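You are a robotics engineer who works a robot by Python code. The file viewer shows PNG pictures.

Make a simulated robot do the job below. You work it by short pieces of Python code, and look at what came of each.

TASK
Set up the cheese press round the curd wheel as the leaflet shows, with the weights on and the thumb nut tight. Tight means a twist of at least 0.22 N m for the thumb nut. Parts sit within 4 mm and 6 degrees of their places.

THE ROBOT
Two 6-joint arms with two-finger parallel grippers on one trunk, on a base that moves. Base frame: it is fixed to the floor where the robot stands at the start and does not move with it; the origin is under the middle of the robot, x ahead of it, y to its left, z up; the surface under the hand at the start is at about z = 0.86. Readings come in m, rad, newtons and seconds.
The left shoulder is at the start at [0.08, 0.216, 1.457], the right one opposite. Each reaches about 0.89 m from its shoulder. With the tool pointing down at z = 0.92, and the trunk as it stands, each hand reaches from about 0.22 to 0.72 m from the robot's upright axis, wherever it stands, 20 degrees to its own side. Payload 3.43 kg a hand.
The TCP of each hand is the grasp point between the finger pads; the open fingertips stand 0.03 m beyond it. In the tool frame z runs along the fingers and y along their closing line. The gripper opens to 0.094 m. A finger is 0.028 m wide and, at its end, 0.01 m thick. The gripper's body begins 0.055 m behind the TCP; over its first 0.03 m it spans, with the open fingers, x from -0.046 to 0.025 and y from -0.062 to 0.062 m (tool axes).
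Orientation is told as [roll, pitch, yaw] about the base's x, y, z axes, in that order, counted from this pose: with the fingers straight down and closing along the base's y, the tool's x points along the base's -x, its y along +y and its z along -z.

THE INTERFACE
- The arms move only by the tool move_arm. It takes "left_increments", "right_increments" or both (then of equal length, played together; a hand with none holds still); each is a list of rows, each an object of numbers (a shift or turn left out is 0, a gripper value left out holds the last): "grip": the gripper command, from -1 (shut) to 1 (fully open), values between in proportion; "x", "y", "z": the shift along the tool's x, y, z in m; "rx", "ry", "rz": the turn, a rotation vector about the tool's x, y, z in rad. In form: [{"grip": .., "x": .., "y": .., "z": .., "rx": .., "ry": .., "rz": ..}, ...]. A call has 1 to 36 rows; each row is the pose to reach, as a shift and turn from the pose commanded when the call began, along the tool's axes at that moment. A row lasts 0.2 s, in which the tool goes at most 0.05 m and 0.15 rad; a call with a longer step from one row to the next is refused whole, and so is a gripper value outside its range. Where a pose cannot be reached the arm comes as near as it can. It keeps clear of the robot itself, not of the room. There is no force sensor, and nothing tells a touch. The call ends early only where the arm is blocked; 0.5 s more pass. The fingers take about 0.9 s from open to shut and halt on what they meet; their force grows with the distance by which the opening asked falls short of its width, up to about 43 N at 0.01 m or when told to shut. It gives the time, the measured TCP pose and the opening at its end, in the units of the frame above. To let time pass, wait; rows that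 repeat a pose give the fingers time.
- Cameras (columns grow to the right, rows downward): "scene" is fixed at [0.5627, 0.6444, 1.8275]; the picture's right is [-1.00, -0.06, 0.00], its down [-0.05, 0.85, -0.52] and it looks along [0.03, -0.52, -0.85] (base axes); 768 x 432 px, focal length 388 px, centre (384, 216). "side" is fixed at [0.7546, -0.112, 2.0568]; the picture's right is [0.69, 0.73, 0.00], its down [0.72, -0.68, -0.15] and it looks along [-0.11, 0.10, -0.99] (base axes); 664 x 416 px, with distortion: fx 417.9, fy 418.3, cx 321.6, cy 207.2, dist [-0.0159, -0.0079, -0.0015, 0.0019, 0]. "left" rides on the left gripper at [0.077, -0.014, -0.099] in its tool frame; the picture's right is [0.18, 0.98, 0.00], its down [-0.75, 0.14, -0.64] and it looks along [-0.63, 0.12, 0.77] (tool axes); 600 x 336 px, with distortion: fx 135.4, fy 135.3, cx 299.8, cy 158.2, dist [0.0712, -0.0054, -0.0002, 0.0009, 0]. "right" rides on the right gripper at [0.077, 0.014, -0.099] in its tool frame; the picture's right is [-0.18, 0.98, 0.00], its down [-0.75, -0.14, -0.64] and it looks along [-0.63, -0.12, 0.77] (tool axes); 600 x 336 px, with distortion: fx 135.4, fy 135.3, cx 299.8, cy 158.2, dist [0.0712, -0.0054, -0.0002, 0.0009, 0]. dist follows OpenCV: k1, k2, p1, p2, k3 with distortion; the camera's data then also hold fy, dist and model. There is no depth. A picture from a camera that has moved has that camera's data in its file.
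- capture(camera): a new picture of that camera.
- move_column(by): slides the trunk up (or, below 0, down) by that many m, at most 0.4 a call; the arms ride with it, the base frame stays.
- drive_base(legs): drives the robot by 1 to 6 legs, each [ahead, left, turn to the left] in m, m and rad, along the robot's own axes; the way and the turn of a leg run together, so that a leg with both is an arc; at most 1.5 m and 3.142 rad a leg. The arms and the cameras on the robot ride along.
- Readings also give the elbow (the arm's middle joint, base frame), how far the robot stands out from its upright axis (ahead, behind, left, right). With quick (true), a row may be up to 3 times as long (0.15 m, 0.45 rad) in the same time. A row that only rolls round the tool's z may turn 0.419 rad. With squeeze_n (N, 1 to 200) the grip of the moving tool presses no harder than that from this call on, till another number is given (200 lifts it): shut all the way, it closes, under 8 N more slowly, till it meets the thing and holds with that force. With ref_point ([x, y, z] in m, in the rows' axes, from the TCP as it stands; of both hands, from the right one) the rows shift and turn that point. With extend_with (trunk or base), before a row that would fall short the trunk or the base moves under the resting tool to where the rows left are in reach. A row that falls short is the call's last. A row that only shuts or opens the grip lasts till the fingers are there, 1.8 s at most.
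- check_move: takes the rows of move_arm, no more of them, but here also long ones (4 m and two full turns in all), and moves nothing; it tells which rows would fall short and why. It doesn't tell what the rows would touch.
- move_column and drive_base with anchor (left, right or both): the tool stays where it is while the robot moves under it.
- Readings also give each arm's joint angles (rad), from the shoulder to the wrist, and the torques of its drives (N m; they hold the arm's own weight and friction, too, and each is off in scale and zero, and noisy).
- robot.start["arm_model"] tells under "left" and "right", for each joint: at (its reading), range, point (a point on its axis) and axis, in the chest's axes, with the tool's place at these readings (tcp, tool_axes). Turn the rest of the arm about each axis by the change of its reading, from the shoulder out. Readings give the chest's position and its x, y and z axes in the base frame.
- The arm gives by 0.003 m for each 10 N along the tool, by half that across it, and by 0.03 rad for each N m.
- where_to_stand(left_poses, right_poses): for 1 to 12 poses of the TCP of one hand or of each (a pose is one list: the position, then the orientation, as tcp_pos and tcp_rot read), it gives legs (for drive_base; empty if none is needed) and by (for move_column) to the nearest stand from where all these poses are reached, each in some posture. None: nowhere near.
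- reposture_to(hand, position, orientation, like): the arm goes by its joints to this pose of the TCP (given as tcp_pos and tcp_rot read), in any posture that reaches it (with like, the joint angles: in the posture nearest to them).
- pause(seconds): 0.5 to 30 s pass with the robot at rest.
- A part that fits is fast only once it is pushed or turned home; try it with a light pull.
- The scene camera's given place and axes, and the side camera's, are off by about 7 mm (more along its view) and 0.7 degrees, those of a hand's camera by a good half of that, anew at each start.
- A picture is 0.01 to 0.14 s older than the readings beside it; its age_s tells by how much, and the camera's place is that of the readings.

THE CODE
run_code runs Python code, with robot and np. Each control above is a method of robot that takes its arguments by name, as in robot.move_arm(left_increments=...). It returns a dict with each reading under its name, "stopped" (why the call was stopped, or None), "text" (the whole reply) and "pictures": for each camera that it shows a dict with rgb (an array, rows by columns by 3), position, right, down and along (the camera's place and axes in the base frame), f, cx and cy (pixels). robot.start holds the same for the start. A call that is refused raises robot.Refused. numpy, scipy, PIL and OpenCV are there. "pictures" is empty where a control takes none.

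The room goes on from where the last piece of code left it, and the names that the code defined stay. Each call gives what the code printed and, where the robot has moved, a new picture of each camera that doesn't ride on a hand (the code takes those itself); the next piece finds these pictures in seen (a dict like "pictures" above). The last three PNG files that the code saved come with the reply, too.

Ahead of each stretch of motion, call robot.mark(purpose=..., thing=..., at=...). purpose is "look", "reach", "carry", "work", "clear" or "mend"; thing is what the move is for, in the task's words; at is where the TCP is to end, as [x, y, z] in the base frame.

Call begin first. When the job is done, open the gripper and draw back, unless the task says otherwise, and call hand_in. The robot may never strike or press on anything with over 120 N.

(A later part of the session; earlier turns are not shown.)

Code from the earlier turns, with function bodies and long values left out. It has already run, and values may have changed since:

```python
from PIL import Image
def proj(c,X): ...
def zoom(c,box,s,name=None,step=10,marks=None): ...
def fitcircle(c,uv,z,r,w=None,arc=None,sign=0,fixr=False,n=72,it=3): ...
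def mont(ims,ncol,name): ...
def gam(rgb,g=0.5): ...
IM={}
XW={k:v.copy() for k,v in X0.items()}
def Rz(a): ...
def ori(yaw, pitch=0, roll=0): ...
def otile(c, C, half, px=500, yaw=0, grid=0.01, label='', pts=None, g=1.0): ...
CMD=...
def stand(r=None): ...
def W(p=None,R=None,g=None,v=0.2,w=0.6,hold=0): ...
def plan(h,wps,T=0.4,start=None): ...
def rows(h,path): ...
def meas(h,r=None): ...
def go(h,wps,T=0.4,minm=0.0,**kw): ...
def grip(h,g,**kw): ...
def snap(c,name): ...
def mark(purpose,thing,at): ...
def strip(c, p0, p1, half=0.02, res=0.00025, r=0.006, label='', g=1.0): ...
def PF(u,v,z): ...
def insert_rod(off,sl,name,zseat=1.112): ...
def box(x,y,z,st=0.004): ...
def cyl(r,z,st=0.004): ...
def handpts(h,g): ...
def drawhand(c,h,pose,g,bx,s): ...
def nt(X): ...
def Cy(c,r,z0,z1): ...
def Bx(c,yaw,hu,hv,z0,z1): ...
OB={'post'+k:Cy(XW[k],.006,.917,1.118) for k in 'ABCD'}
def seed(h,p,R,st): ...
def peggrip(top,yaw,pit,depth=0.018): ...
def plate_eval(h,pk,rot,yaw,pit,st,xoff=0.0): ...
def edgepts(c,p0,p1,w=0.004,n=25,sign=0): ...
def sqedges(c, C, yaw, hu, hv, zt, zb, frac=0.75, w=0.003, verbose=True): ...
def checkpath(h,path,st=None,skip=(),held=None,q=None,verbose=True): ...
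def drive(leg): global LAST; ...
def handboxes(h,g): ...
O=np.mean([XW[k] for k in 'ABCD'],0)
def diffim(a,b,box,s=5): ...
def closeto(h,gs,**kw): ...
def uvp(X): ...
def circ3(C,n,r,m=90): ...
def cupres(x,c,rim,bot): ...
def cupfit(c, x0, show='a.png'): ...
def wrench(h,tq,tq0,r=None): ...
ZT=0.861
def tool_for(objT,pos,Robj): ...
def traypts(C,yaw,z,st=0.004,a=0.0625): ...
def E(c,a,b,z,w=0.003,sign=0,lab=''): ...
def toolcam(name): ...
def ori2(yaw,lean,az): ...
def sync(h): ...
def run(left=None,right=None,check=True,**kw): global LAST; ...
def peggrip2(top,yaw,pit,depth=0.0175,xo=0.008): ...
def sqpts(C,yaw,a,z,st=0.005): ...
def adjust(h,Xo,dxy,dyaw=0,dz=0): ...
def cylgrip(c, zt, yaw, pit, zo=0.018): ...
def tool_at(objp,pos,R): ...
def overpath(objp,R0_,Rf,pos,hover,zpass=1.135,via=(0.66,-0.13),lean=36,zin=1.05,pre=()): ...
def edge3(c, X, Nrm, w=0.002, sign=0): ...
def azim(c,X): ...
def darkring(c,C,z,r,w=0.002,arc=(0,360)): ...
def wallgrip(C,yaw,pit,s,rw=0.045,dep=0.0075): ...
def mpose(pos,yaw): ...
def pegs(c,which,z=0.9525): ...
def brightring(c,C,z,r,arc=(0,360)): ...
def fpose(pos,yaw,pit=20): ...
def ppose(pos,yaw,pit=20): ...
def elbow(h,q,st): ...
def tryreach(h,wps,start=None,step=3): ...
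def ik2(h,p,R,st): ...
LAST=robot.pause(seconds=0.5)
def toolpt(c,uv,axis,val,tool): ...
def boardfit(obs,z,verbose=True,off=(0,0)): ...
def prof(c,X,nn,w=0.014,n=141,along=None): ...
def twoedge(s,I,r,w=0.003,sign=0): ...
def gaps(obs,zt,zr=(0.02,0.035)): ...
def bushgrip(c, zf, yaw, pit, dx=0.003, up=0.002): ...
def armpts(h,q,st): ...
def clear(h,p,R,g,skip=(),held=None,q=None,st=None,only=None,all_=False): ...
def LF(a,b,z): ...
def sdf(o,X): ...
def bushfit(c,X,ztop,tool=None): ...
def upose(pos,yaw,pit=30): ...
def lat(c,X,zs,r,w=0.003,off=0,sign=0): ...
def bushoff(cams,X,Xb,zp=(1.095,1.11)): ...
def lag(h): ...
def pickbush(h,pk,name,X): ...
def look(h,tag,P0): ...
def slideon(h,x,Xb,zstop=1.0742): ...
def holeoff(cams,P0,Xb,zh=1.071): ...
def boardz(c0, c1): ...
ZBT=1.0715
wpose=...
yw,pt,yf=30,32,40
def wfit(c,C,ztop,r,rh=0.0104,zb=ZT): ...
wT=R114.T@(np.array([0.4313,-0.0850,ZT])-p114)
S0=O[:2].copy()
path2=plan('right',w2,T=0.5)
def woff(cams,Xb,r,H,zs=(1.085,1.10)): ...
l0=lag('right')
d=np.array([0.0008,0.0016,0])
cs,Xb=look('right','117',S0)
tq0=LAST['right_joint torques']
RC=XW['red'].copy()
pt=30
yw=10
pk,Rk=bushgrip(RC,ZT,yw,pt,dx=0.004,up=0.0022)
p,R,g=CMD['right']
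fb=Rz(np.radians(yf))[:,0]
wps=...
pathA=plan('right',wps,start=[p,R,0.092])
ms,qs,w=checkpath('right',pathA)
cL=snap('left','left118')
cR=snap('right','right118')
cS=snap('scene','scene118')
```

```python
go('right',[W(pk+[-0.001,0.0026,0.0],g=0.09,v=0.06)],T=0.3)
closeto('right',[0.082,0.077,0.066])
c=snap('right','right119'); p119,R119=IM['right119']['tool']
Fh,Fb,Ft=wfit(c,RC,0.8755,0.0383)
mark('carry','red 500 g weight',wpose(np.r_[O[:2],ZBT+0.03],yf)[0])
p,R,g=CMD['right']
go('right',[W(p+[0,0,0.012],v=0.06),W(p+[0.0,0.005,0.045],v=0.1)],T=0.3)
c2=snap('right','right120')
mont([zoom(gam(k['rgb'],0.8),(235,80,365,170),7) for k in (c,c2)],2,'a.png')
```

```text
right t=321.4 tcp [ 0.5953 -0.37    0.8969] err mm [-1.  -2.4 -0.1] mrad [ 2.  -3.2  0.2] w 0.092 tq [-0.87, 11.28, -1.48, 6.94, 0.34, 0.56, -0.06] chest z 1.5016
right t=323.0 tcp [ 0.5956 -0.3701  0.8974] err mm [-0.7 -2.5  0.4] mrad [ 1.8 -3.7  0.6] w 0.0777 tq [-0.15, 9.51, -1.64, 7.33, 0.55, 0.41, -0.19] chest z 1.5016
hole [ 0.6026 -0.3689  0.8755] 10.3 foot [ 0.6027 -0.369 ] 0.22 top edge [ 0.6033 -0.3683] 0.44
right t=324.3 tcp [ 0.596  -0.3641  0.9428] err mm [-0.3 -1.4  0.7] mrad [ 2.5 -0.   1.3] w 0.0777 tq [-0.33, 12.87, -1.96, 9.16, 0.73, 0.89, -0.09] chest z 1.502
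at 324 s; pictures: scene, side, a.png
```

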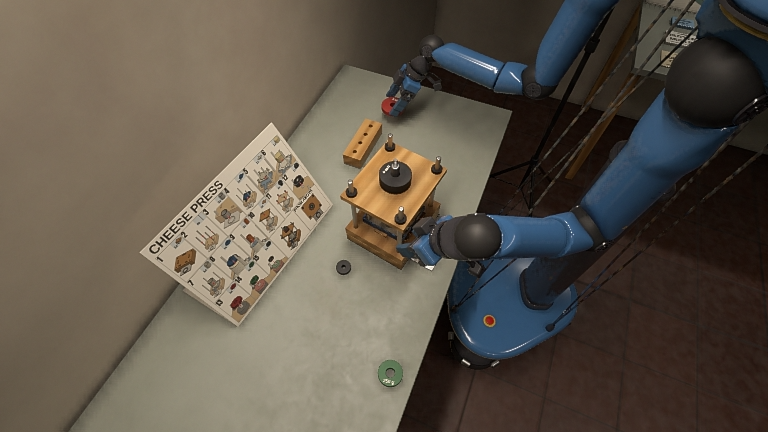

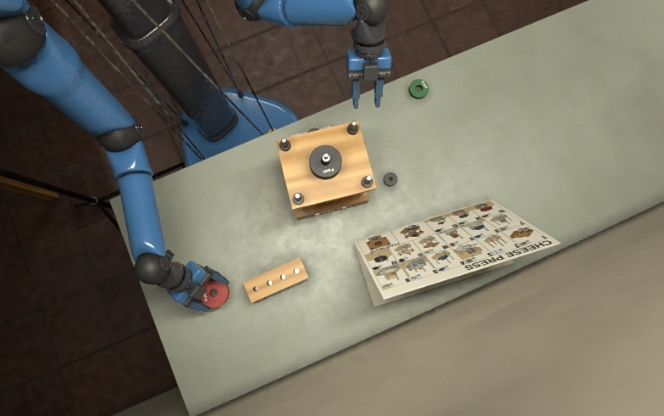

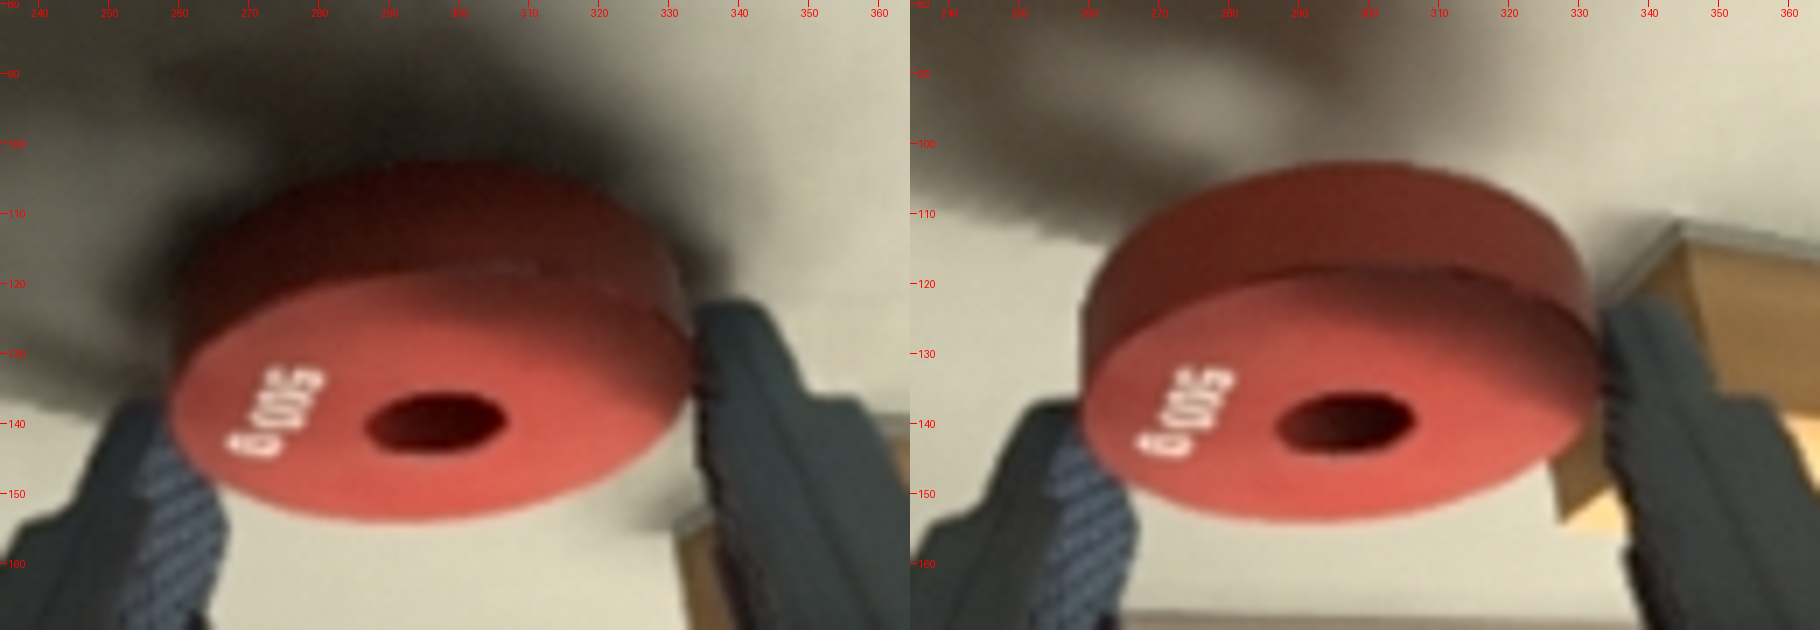

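```python
wT=R119.T@(np.array([0.6028,-0.3689,ZT])-p119); buT=wT; buA=R119[2].copy(); wpts=(cyl(0.0385,(0,0.015),0.003)+R119@wT)@R119
S1=S0+[0.0008,0.0008]
w2=[W(*wpose([0.61,-0.25,1.05],15),v=0.2),W(*wpose([0.605,-0.13,1.155],22,32),v=0.18),W(*wpose(np.r_[S1,1.170]+[0,-0.03,0],yf),v=0.15),W(*wpose(np.r_[S1,1.166],yf),v=0.06),W(hold=0.1),W(*wpose(np.r_[S1,1.140],yf),v=0.04)]
path2=plan('right',w2,T=0.5); ms,qs,w=checkpath('right',path2,skip=('red','table'),held=wpts); print(np.round(ms,2))
assert ms.min()>0.03 and min(v[0] for v in w.values())>0.008
run(right=path2)
cs,Xb=look('right','121',S0)
mont([strip(cs[n],np.r_[S0,1.185],np.r_[S0,1.085],0.05,0.00017,0.0095,g=0.6) for n in ('right','left','scene')]+[otile(cs['side'],np.r_[S0,1.154],0.02,400,0,0.005)],4,'b.png')
for n in ('right','scene','side'):
    c=cs[n]; az=azim(c,Xb); F=fitcircle(c,Xb,Xb[2]+0.0148,0.0104,w=0.003); Fb=fitcircle(c,Xb,Xb[2]+0.0148,0.0383,w=0.003,arc=(az+130,az+230) if n!='side' else (-20,90),fixr=True); print(n,np.round((F['C'][:2]-S0)*1e3,1),round(F['r']*1e3,1),np.round((Fb['C'][:2]-S0)*1e3,1))
```

```text
right 24 rows; ik margin 0.09 at 14; held-stud 13@15 spindle 25@23 stud 26@16 held-spindle 29@23 held-rack 35@1 rack 38@0 held-black 38@23
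[0.78 0.73 0.65 0.57 0.48 0.4  0.34 0.27 0.21 0.16 0.12 0.1  0.1  0.09 0.09 0.09 0.1  0.11 0.12 0.14 0.16 0.18 0.2  0.2 ]
right t=329.6 tcp [0.5749 0.0671 1.1767] err mm [-1.3 -0.3  0.3] mrad [ 1.6 -0.9  2.4] w 0.0777 tq [-0.04, 16.42, -1.92, 7.88, 0.18, 1.09, -0.01] chest z 1.5021
bush [0.5806 0.0709 1.1403] [-0.8 -0.3] [0.0011 0.0011 1.    ]
right [-1.7 -0.9] 10.2 [-1.9 -1.2]
scene [-0.4  0.7] 10.4 [ 0.  -0.1]
side [ 0.2 -0.5] 10.3 [1.3 0. ]
at 330 s; pictures: scene, side
```

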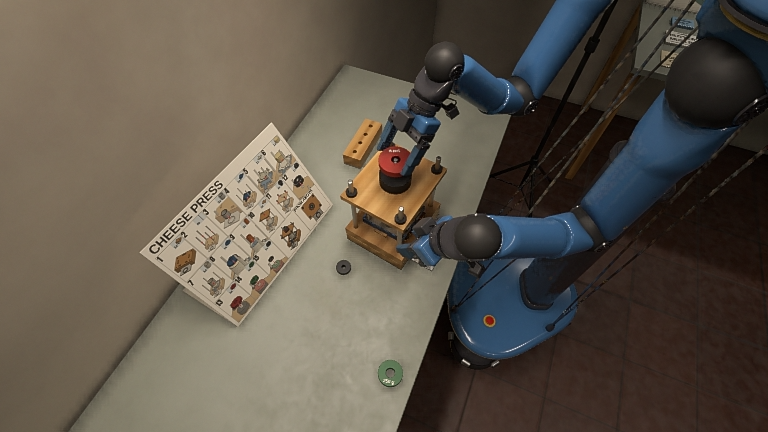

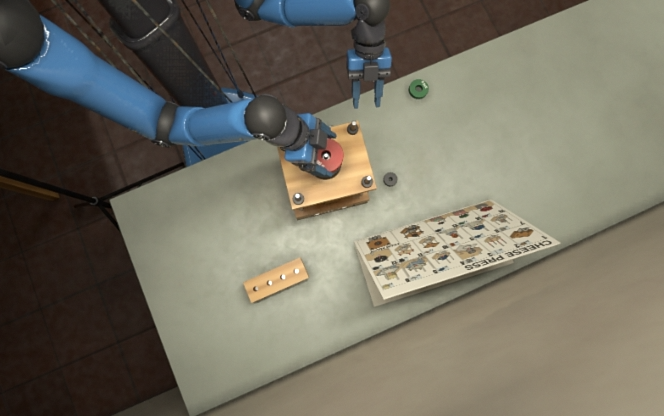

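```python
mont([otile(cs[n],np.r_[S0,1.1548],0.02,500,0,0.005,n,g=0.8) for n in ('right','scene','side')],3,'b.png')
for n in ('scene','side'):
    F=fitcircle(cs[n],np.r_[S0,0],1.1545,0.004,w=0.002,sign=-1); print(n,np.round((F['C'][:2]-S0)*1e3,1),F['r'])
```

```text
scene [-0.5  0.1] 0.0043957739615844175
side [ 1.1 -1.2] 0.004247948333647156
at 330 s; pictures: b.png
```

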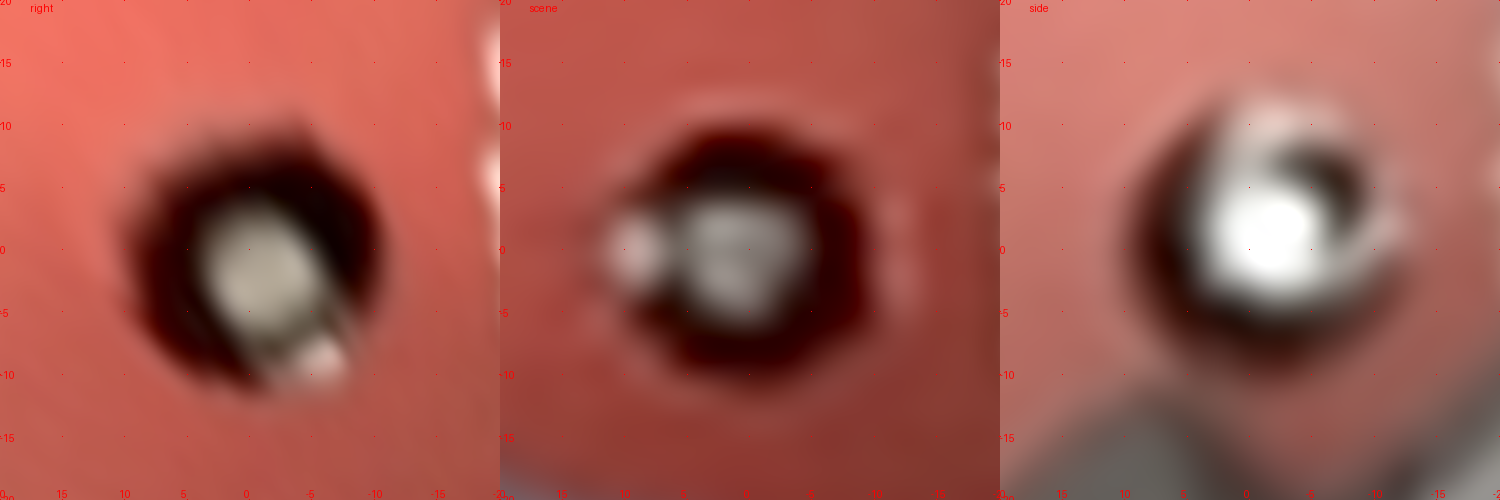

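```python
p,R,g=CMD['right']; l0=lag('right'); tq0=LAST['right_joint torques']; d=np.array([0.0003,-0.0003,0])
go('right',[W(p+d+[0,0,-0.0115],v=0.02)],T=0.2)
print(wrench('right',LAST['right_joint torques'],tq0)); Xb=meas('right')[0]+meas('right')[1]@wT; print(Xb,(Xb[:2]-S0)*1e3)
if lag('right')-l0<0.002:
    p,R,g=CMD['right']
    go('right',[W(p+[0,0,1.108-Xb[2]],v=0.05),W(p+[0,0,1.0995-Xb[2]],v=0.02)],T=0.3)
    print(wrench('right',LAST['right_joint torques'],tq0))
cs,Xb=look('right','122',S0)
mont([strip(cs[n],np.r_[S0,1.16],np.r_[S0,1.06],0.05,0.00017,0.0095,g=0.6) for n in ('right','left','scene')],3,'b.png')
```

```text
right t=331.2 tcp [0.5752 0.0665 1.165 ] err mm [-1.3 -0.5  0.1] mrad [ 2.  -0.8  2. ] w 0.0777 tq [0.18, 16.35, -2.17, 8.73, 0.04, 1.1, -0.01] chest z 1.5021
(array([ 2.3321,  2.0228, -1.0572]), array([-0.192 ,  0.4084,  0.0682]))
[0.5812 0.0712 1.1286] [-0.1855  0.0392]
right t=332.6 tcp [0.5755 0.0643 1.1406] err mm [-1.  -2.8  4.7] mrad [ 5.7 -3.9  1.8] w 0.0777 tq [0.17, 10.15, -1.53, 4.74, -0.13, 0.29, -0.09] chest z 1.5032
(array([ 4.2172,  3.2951, 11.6326]), array([-0.6336,  1.1961,  0.0771]))
bush [0.5811 0.0693 1.1038] [-0.3 -1.9] [-0.0023 -0.0025  1.    ]
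at 333 s; pictures: scene, side, b.png
```

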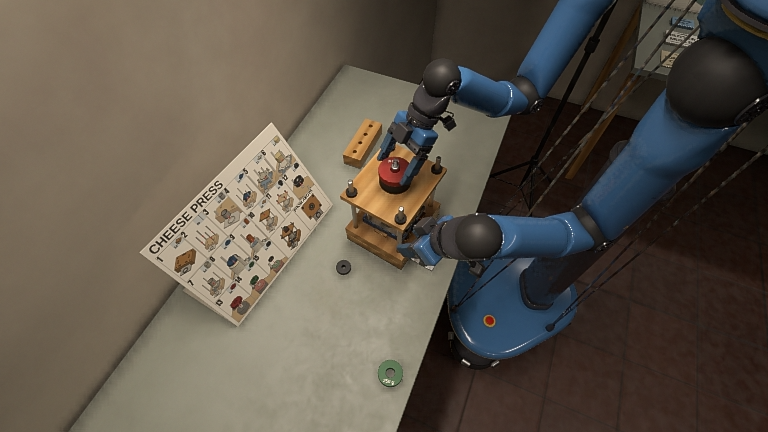

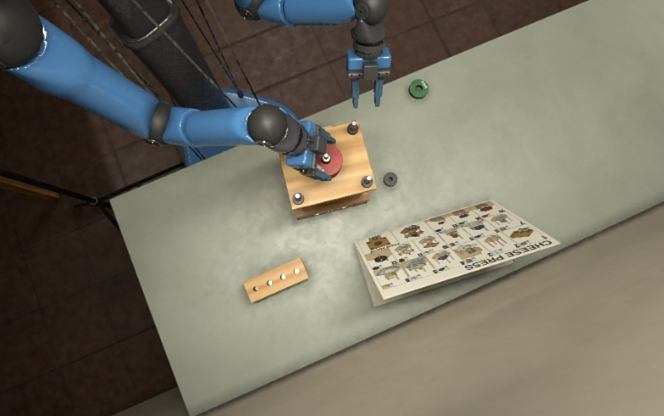

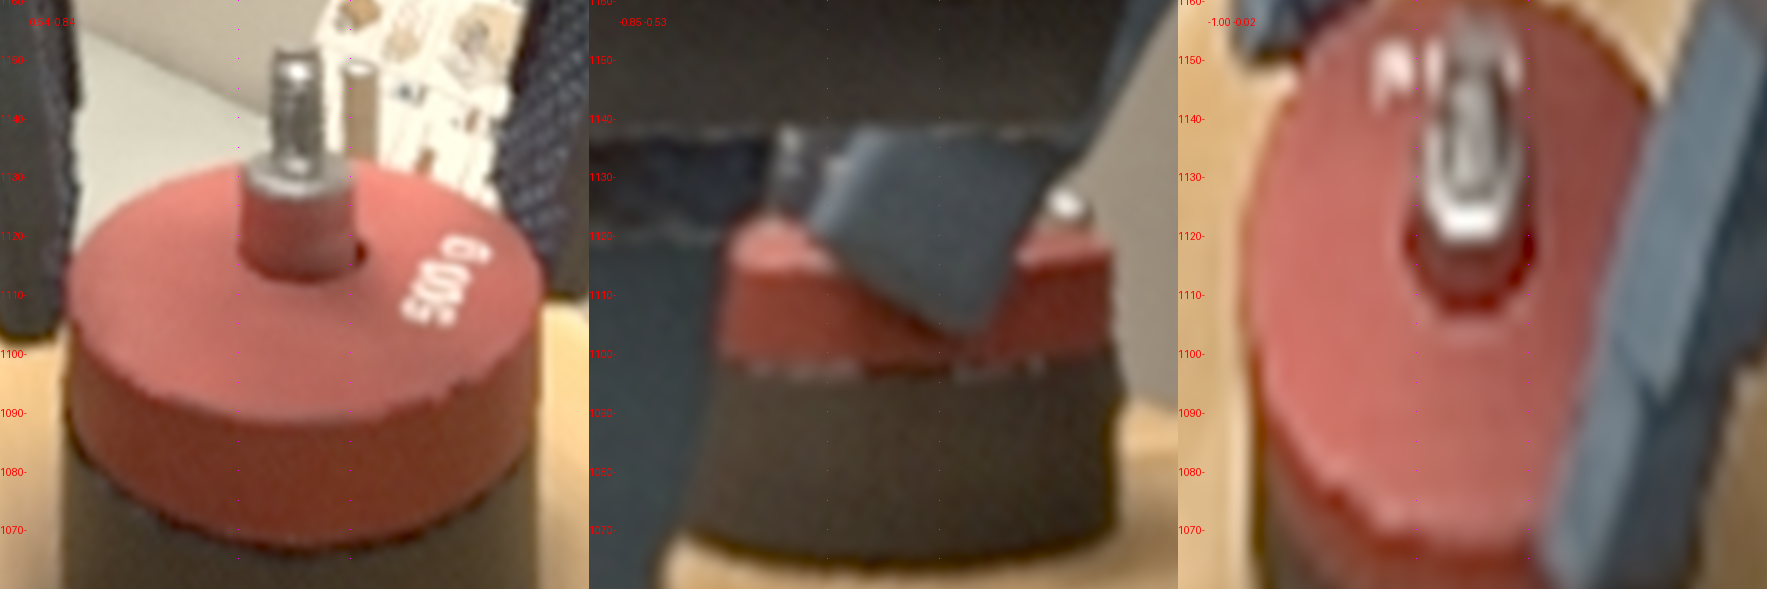

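```python
cs={n:snap(n,n+'_g0') for n in ('left','right','scene','side')}
zoom(cs['scene'],(0,0,768,432),2,'a.png',step=50)
zoom(cs['side'],(0,0,664,416),2,'b.png',step=50)
mont([zoom(cs['left'],(0,0,600,336),2,step=50),zoom(cs['right'],(0,0,600,336),2,step=50)],1,'c.png')
```

```text
at 333 s; pictures: a.png, b.png, c.png
```

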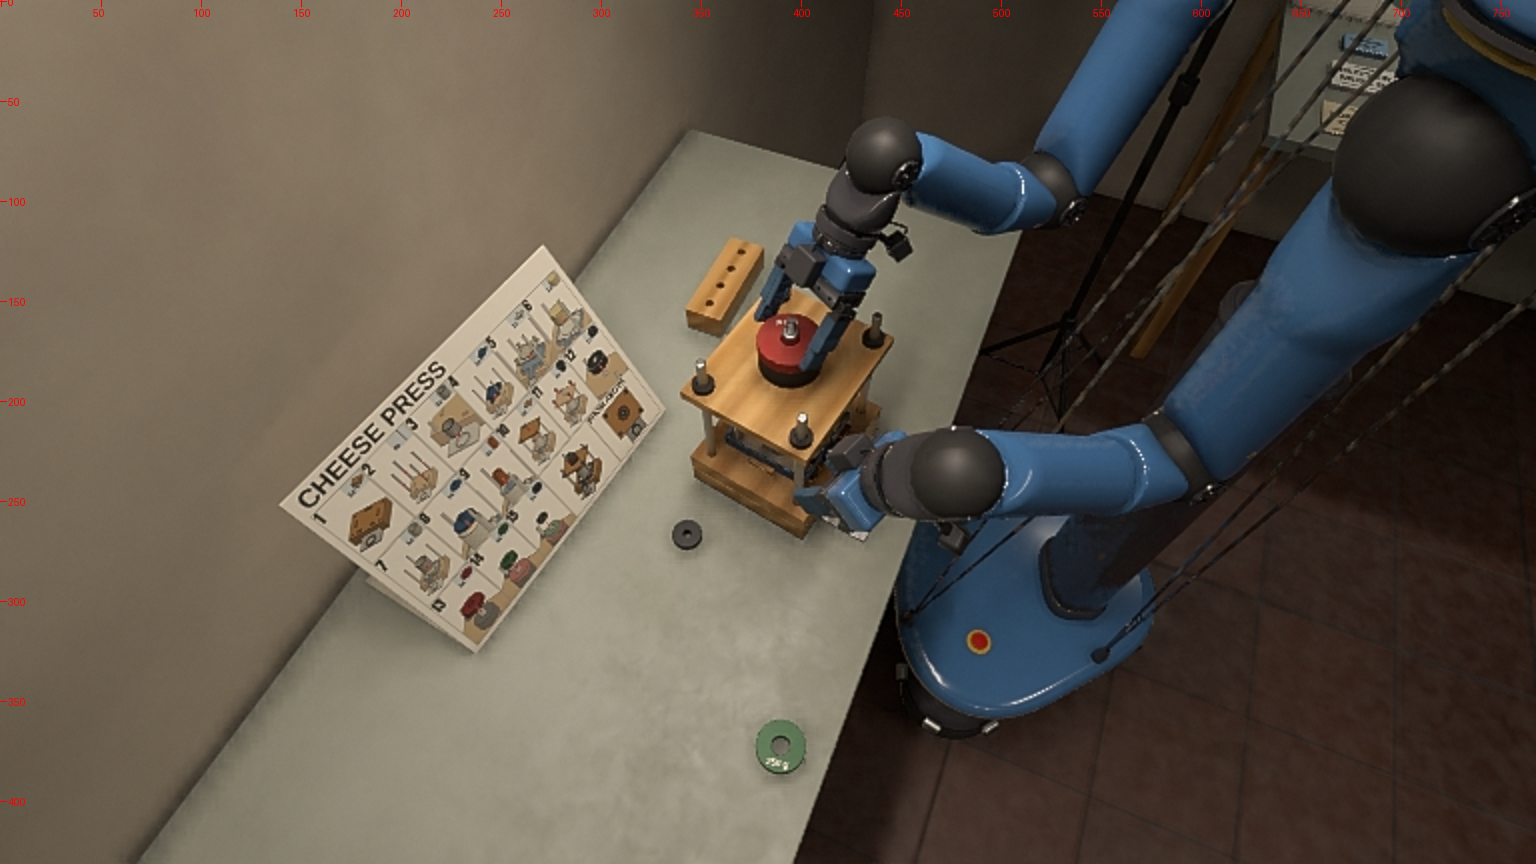

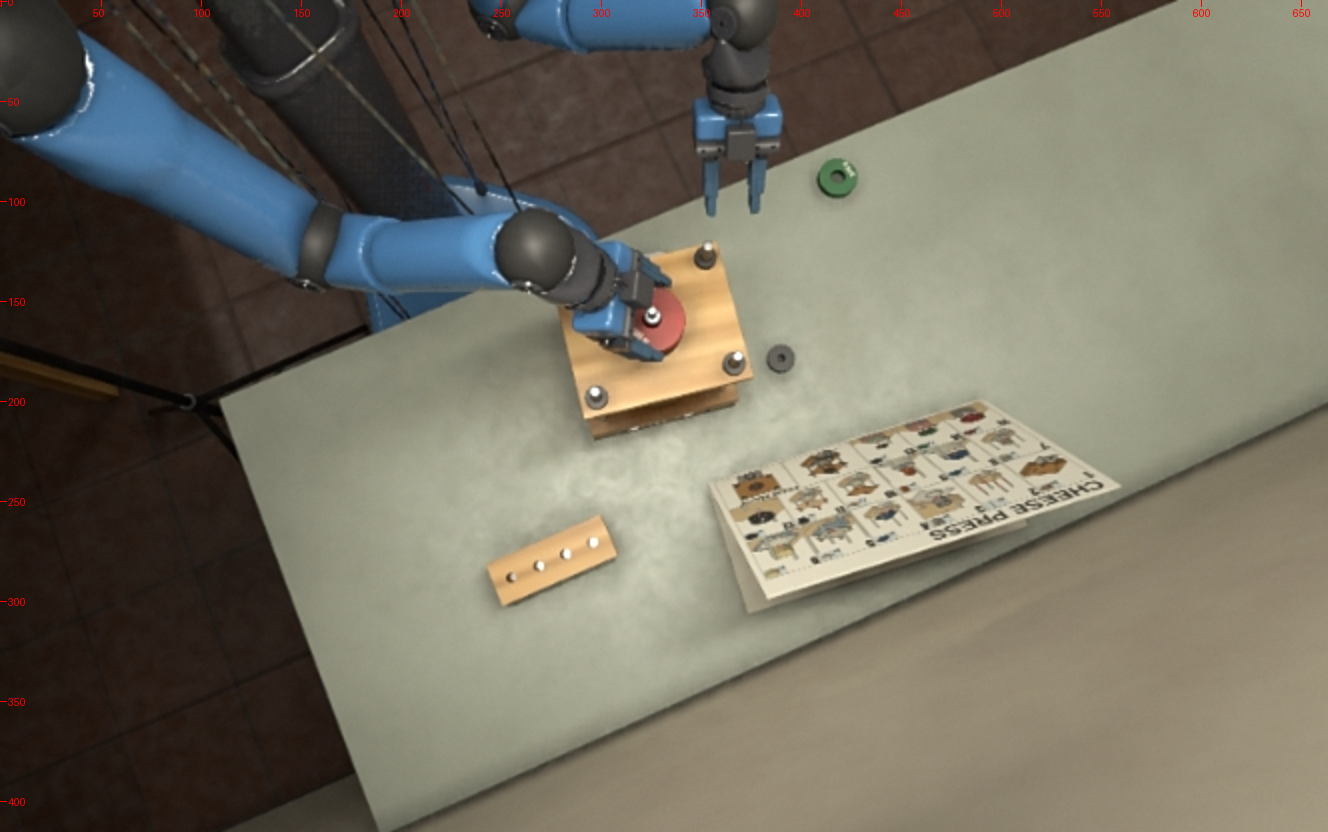

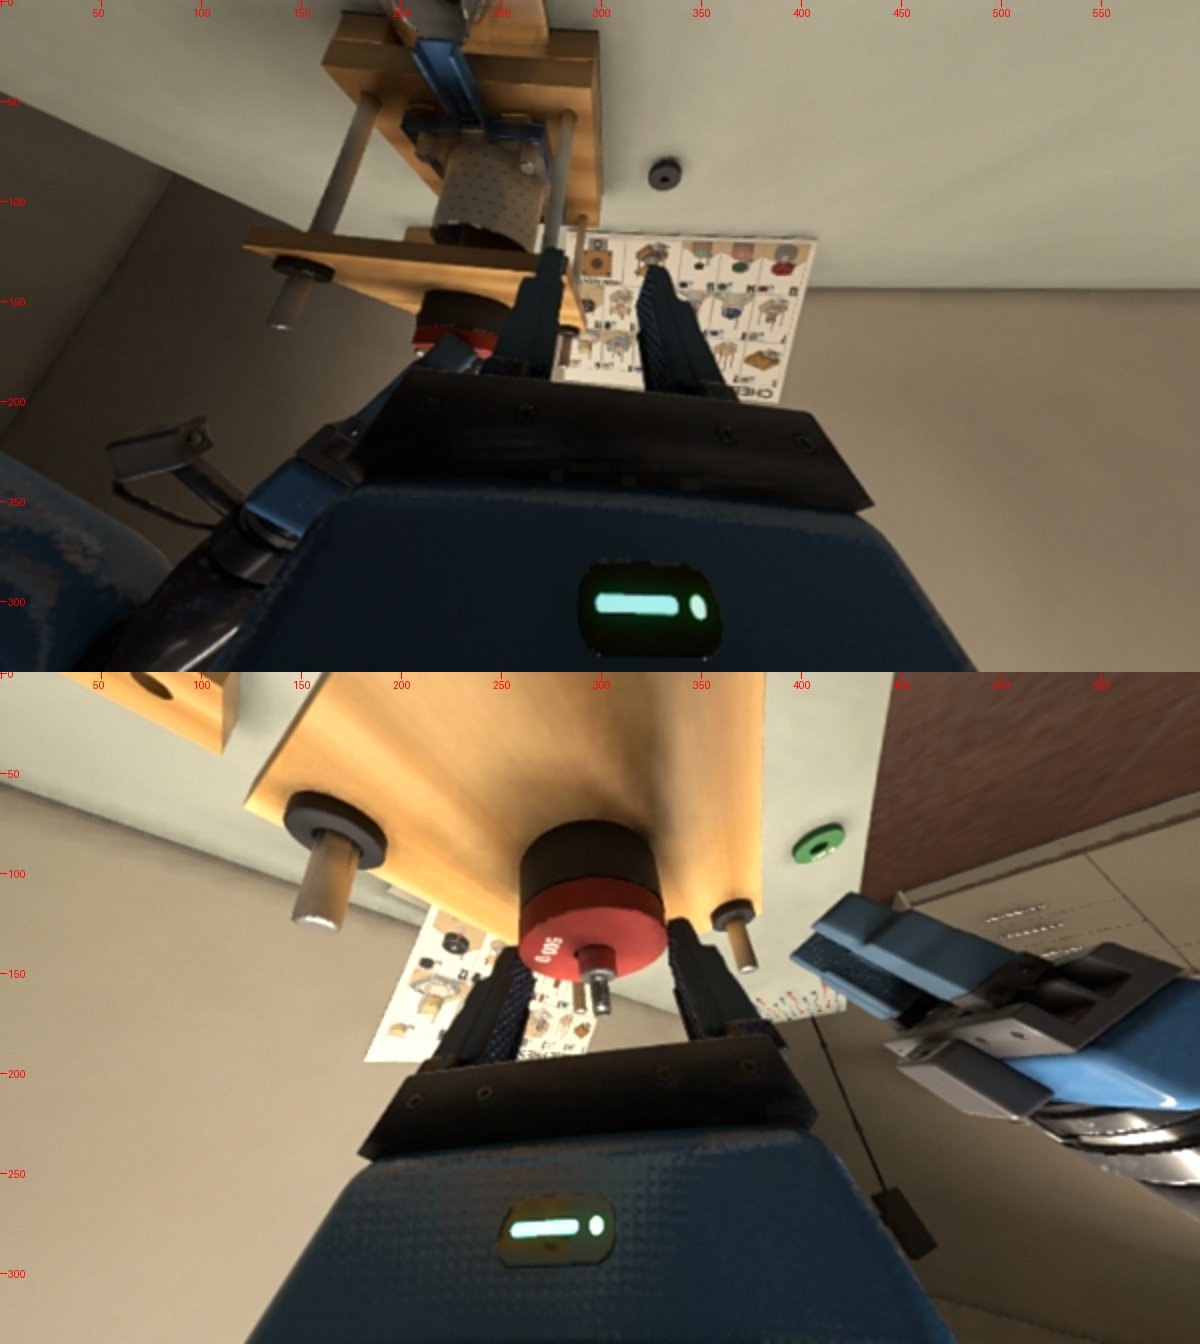

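```python
OB['red']=Cy(O,0.0385,1.102,1.117)
st=stand(); print(st,O)
Cg=np.r_[XW['green'][:2],ZT]
for n in ('scene','side'): 
    print(n); wfit(cs[n],Cg,ZT+0.013,0.029)
    F=fitcircle(cs[n],Cg,ZT+0.013,0.029,w=0.003,arc=(azim(cs[n],Cg)+110,azim(cs[n],Cg)+250)); print(F['C'],F['r'])
p0,R0r,g0=CMD['right']; f=Rz(np.radians(40))[:,0]
for tgt,yw,pi in [((0.485,-0.035,1.185),40,35),((0.49,-0.05,1.18),45,33),((0.50,-0.075,1.18),45,33),((0.55,-0.14,1.16),28,31)]:
    wps=[W(p0+[0,0,0.004],g=0.092,hold=0.4),W(p0+[0,0,0.004],hold=0.3),W(p0+[0,0,0.045],v=0.1),W(p0+[0,0,0.06]-0.04*f,v=0.12),W(tgt,ori(yw,pi),v=0.15)]
    path=plan('right',wps); checkpath('right',path,skip=('red','black'))
    print(robot.check_move(right_increments=rows('right',path))['text'])
# left over the press
for pi in (30,33,35):
  for yw in (-20,-30,-40):
    out=[]
    for zb in (1.117,1.14,1.168):
        p,R=bushgrip(O,zb,yw,pi,dx=0.004,up=0.0022); out.append(round(ik2('left',p,R,st)[1],2))
    print(pi,yw,out)
for pi in (30,33,35):
  for yw in (0,15,30):
    p,R=bushgrip(Cg,ZT,yw,pi,dx=0.004,up=0.0022); print(pi,yw,round(ik2('left',p,R,st)[1],2))
```

```text
(0.0952, -0.0005, np.float64(0.0014999988750015187), 1.5032) [0.5814 0.0712 0.9169]
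scene
hole [0.5694 0.4726 0.874 ] 11.6 foot [0.5694 0.4724] 0.12 top edge [0.5693 0.4742] 0.13
[0.5693 0.4729 0.874 ] 0.029693706378274207
side
hole [0.5698 0.4712 0.874 ] 11.5 foot [0.5694 0.4724] 0.2 top edge [0.5684 0.4724] 0.32
[0.5697 0.4717 0.874 ] 0.02961089124288345
right 13 rows; ik margin 0.06 at 12; spindle 25@0 stud 31@0 board 33@0 postC 38@10 postB 43@3 postD 45@3 orange 48@0
every row is in reach
right 13 rows; ik margin 0.08 at 12; spindle 25@0 stud 31@0 board 33@0 postC 35@10 postB 43@3 postD 45@3 orange 48@0
every row is in reach
right 14 rows; ik margin 0.09 at 13; spindle 25@0 stud 31@0 board 33@0 postC 36@10 postB 43@3 postD 45@3 orange 48@0
every row is in reach
right 16 rows; ik margin 0.11 at 8; spindle 25@0 stud 31@0 board 33@0 postB 39@9 postC 44@10 postD 45@3 orange 48@0
every row is in reach
30 -20 [np.float64(0.22), np.float64(0.14), np.float64(0.05)]
30 -30 [np.float64(0.21), np.float64(0.13), np.float64(0.04)]
30 -40 [np.float64(0.19), np.float64(0.11), np.float64(0.02)]
33 -20 [np.float64(0.29), np.float64(0.21), np.float64(0.11)]
33 -30 [np.float64(0.28), np.float64(0.2), np.float64(0.1)]
33 -40 [np.float64(0.25), np.float64(0.17), np.float64(0.08)]
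35 -20 [np.float64(0.29), np.float64(0.25), np.float64(0.15)]
35 -30 [np.float64(0.3), np.float64(0.24), np.float64(0.14)]
35 -40 [np.float64(0.29), np.float64(0.21), np.float64(0.12)]
30 0 0.92
30 15 1.01
30 30 1.06
33 0 0.96
33 15 1.07
33 30 1.11
35 0 0.98
35 15 1.11
35 30 1.11
at 333 s; pictures: scene, side
```

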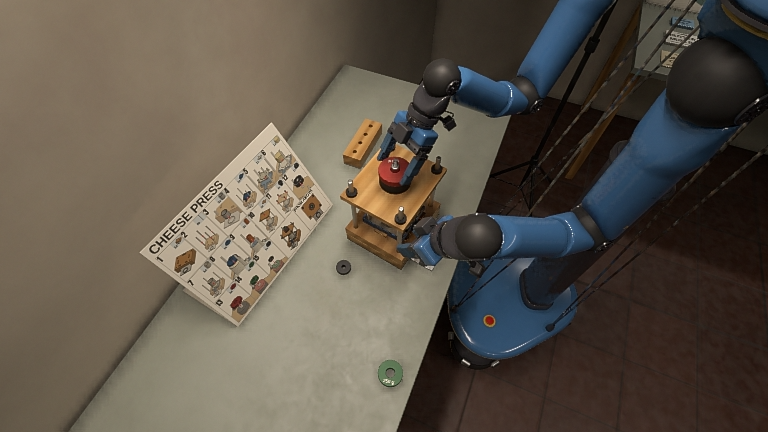

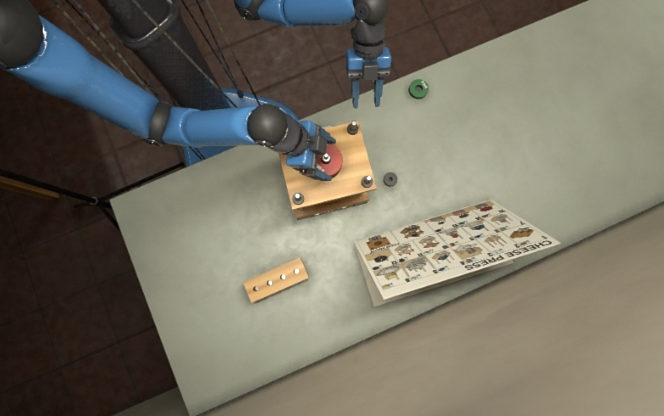

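```python
tgt=(0.50,-0.075,1.18)
mark('clear','red weight',tgt)
wps=[W(p0+[0,0,0.004],g=0.092,hold=0.4),W(p0+[0,0,0.004],hold=0.7),W(p0+[0,0,0.045],v=0.1),W(p0+[0,0,0.06]-0.04*f,v=0.12),W(tgt,ori(45,33),v=0.15)]
go('right',wps)
Cg=np.array([0.5695,0.4724,ZT]); pt=35
pg,Rg=bushgrip(Cg,ZT,10,pt,dx=0.004,up=0.0022)
pp,Rp=bushgrip(O,1.168,-30,pt,dx=0.004,up=0.0022)
wps=[W((0.54,0.38,1.06),ori(-10,35),g=0.075),W(pg+[0,0,0.06],Rg,g=0.082),W(pg+[0,0,0.022],v=0.1)]
path=plan('left',wps); checkpath('left',path,skip=('green',))
wps2=[W(pg+[0,0,0.1]),W((0.56,0.33,1.19),ori(-15,35)),W(pp+[-0.005,0.1,0.003],ori(-28,35)),W(pp,Rp),W(pp-[0,0,0.052])]
print(tryreach('left',wps+wps2,step=2))
c=snap('right','r_g1'); mont([zoom(c,(200,40,440,200),5)],1,'a.png')
```

```text
right t=336.7 tcp [ 0.4993 -0.0745  1.1821] err mm [-0.7  0.5  2.1] mrad [ 1.  -3.4  1. ] w 0.0918 tq [-0.99, 7.25, -1.91, 5.23, 0.13, 0.7, -0.05] chest z 1.5022
left 12 rows; ik margin 0.22 at 0; table 26@11 board 32@0 u1 39@0 postD 45@0 black 117@0 red 118@0 mould 130@0
every row is in reach
at 337 s; pictures: scene, side, a.png
```

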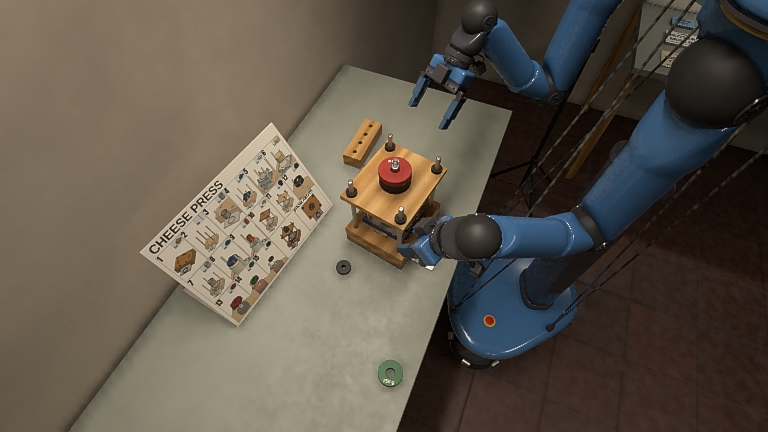

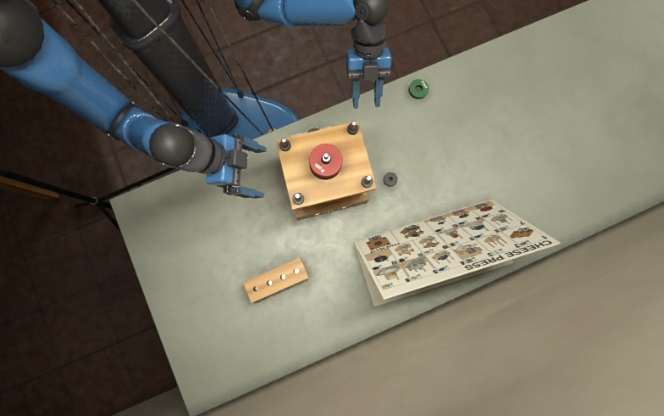

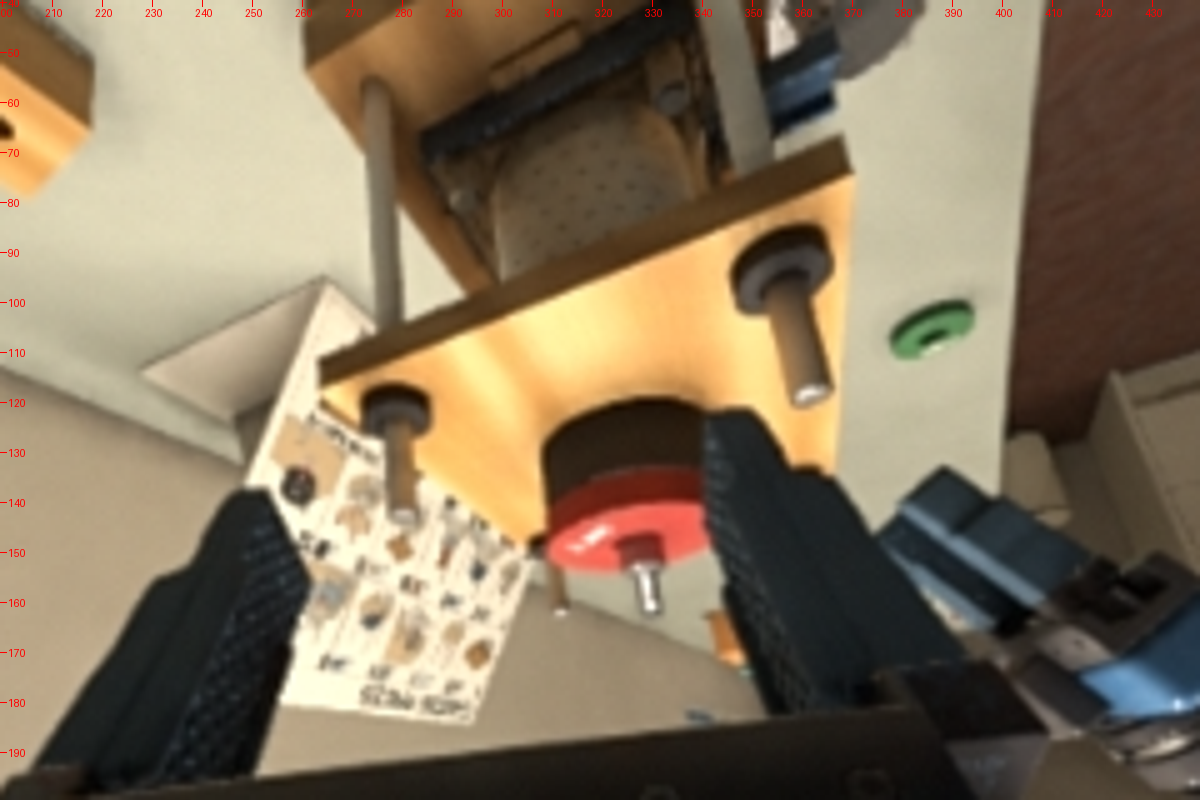

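```python
cs={n:snap(n,n+'_g1') for n in ('left','right','scene','side')}
for n in ('scene','side','right'):
    c=cs[n]; az=azim(c,O)
    F=fitcircle(c,O,1.117,0.0385,w=0.003,arc=(az+100,az+260),fixr=True); print(n,'red far edge',F['C'],round(F['rms']*1e3,2))
mark('reach','green weight',pg)
go('left',wps)
cs={n:snap(n,n+'_g2') for n in ('left','scene','side')}
c=cs['left']; Fh,Fb,Ft=wfit(c,Cg,ZT+0.013,0.0296,rh=0.0115)
uv=proj(c,Cg)
mont([zoom(c,(uv[0]-60,uv[1]-45,uv[0]+60,uv[1]+45),8,marks=np.r_[proj(c,Fh['E']),proj(c,Fb['E']),proj(c,Ft['E'])])],1,'a.png')
```

```text
scene red far edge [0.582  0.0689 1.117 ] 0.24
side red far edge [0.582  0.0704 1.117 ] 0.23
right red far edge [0.5806 0.068  1.117 ] 0.94
left t=339.7 tcp [0.5579 0.4705 0.9174] err mm [-1.5 -0.1 -1.2] mrad [-2.6  1.6  0.2] w 0.0826 tq [-1.66, 10.36, 0.66, 9.69, 0.25, 0.91, 0.09] chest z 1.5022
hole [0.5696 0.4722 0.874 ] 10.6 foot [0.5693 0.4723] 0.24 top edge [0.57   0.4725] 0.19
at 340 s; pictures: scene, side, a.png
```

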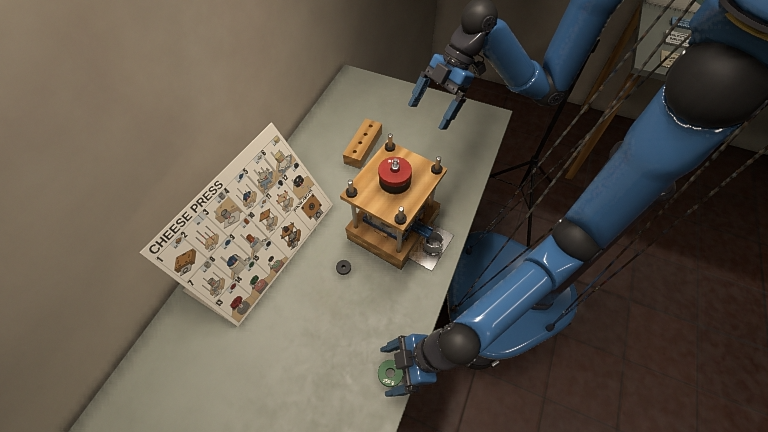

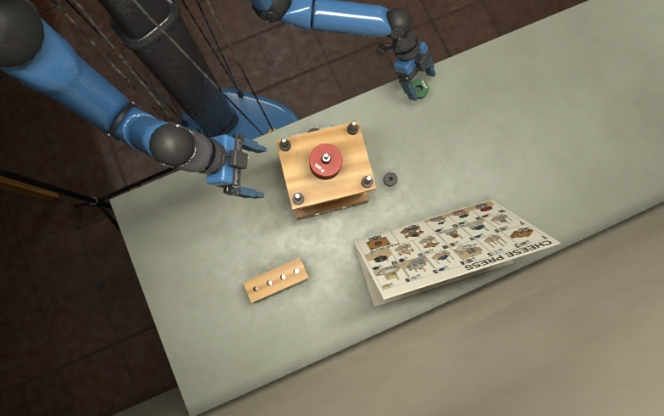

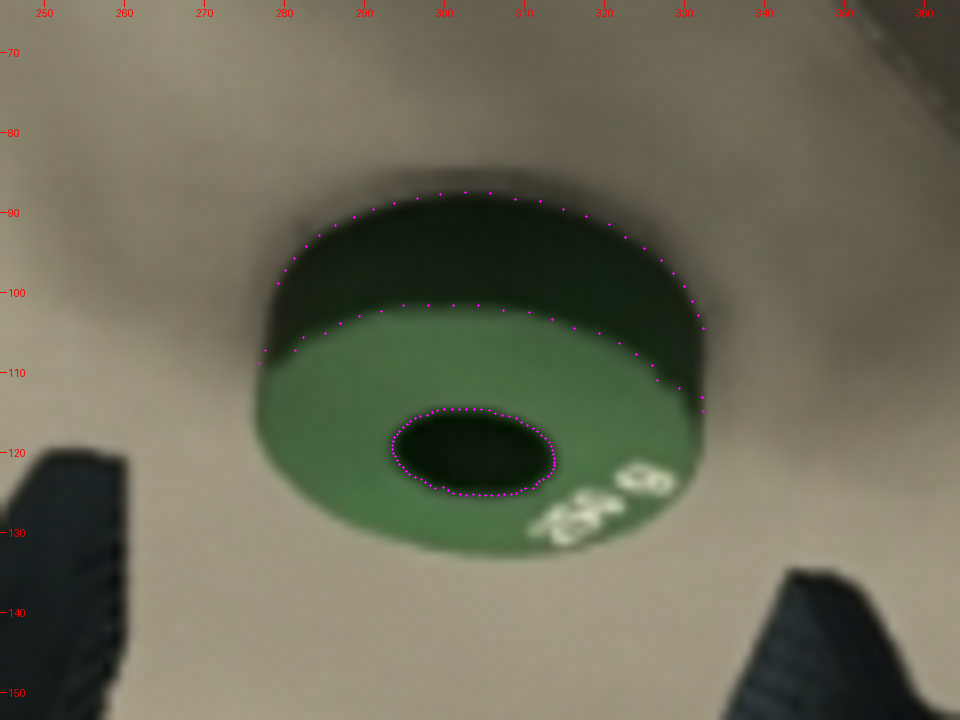

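```python
e=meas('left')[0]-CMD['left'][0]
go('left',[W(pg-np.r_[e[:2],-0.0004],g=0.072,v=0.06)],T=0.3)
print('corner z',(meas('left')[0]+meas('left')[1]@np.array([0.014,0,0.031]))[2]-ZT)
closeto('left',[0.064,0.059,0.048],squeeze_n=200)
c=snap('left','l_g3'); Fh,Fb,Ft=wfit(c,Cg,ZT+0.013,0.0296,rh=0.0106)
p,R=IM['l_g3']['tool']; Cc=np.r_[(Fh['C'][:2]*2+Fb['C'][:2]+Ft['C'][:2])/4,ZT]; wT=R.T@(Cc-p); wA=R.T@np.array([0,0,1.]); print(Cc,wT,wA)
uv=proj(c,Cg)
mont([zoom(c,(uv[0]-60,uv[1]-45,uv[0]+60,uv[1]+45),8,marks=np.r_[proj(c,Fh['E']),proj(c,Fb['E']),proj(c,Ft['E'])])],1,'a.png')
```

```text
left t=340.8 tcp [0.5597 0.4708 0.8966] err mm [-1.1  0.1 -0.4] mrad [-1.9 -5.4 -0.3] w 0.0726 tq [-1.16, 11.57, 1.27, 9.06, 0.46, 0.92, 0.04] chest z 1.5022
corner z 0.0022216246963396857
left t=342.3 tcp [0.5596 0.4706 0.8967] err mm [-1.2 -0.1 -0.4] mrad [-3.3 -3.2 -0.5] w 0.0564 tq [-1.2, 12.22, 0.44, 10.47, 0.48, 1.39, -0.02] chest z 1.5022
hole [0.5705 0.472  0.874 ] 10.6 foot [0.569  0.4718] 0.21 top edge [0.5706 0.4719] 0.17
[0.5702 0.4719 0.861 ] [0.0119 0.0002 0.0349] [-0.576  -0.0039 -0.8175]
at 342 s; pictures: scene, side, a.png
```

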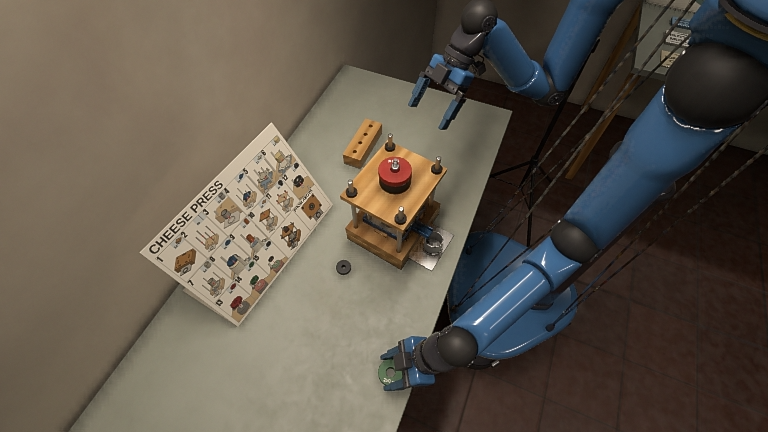

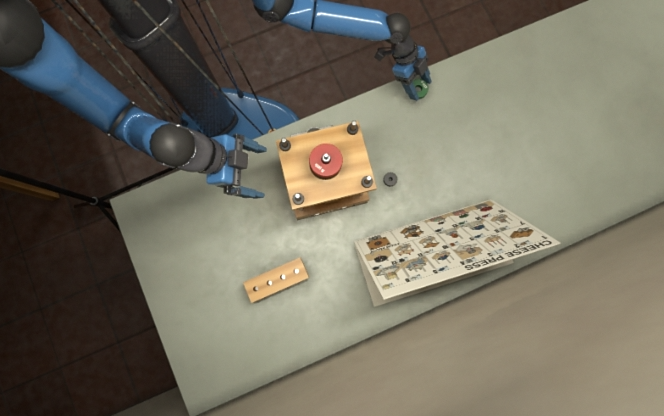

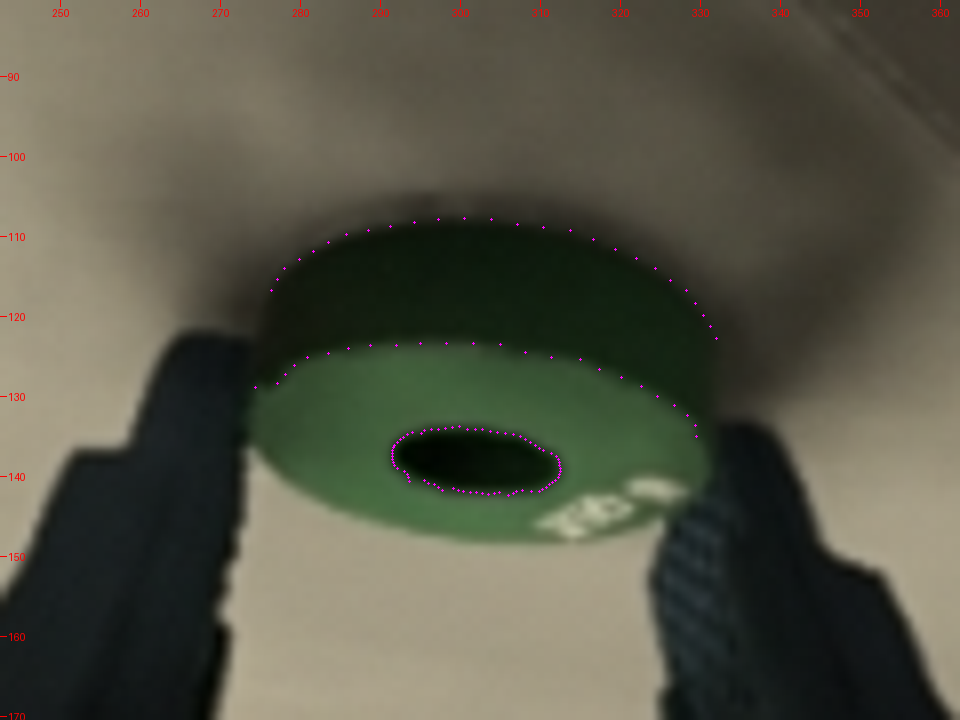

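```python
Cc=np.array([0.5696,0.4719,ZT]); wT=R.T@(Cc-p); print(wT)
S1=np.array([0.5816,0.0703])
pa,Ra=wpose([*S1,1.169],-30); pb,_=wpose([*S1,1.141],-30)
mark('carry','green weight',wpose([*S1,1.117],-30)[0])
pc=CMD['left'][0]
wps=[W(pc+[0,0,0.05],v=0.12),W((0.56,0.40,1.08),ori(0,35),v=0.22),W((0.562,0.29,1.2),ori(-15,35),v=0.22),W(pa+[-0.003,0.06,0.001],ori(-28,35),v=0.2),W(pa,Ra,v=0.1)]
path=plan('left',wps)
th=np.linspace(0,2*np.pi,24,endpoint=False); Rh=CMD['left'][1]
held=np.array([wT+Rh.T@np.array([0.0296*np.cos(t)*k,0.0296*np.sin(t)*k,z]) for t in th for z in (0,0.013) for k in (1,0.5)])
ms,qs,worst=checkpath('left',path[3:],skip=('green',),held=held)
run(left=path)
buT=wT; buA=wA
cs,Xb=look('left','_g4',S1)
```

```text
[0.0123 0.0002 0.0346]
left 16 rows; ik margin 0.09 at 8; held-stud 14@13 stud 21@13 held-spindle 35@14 spindle 39@13 held-postD 50@9 held-red 52@15 postD 52@9
left t=347.0 tcp [0.5729 0.0749 1.2025] err mm [-0.1 -0.1 -2. ] mrad [-1.1  2.7  2.9] w 0.0564 tq [-1.49, 12.34, 0.49, 8.99, 0.04, 1.53, -0.06] chest z 1.5022
bush [0.582  0.0702 1.1672] [ 0.4 -0.1] [ 0.0023 -0.0034  1.    ]
at 347 s; pictures: scene, side
```

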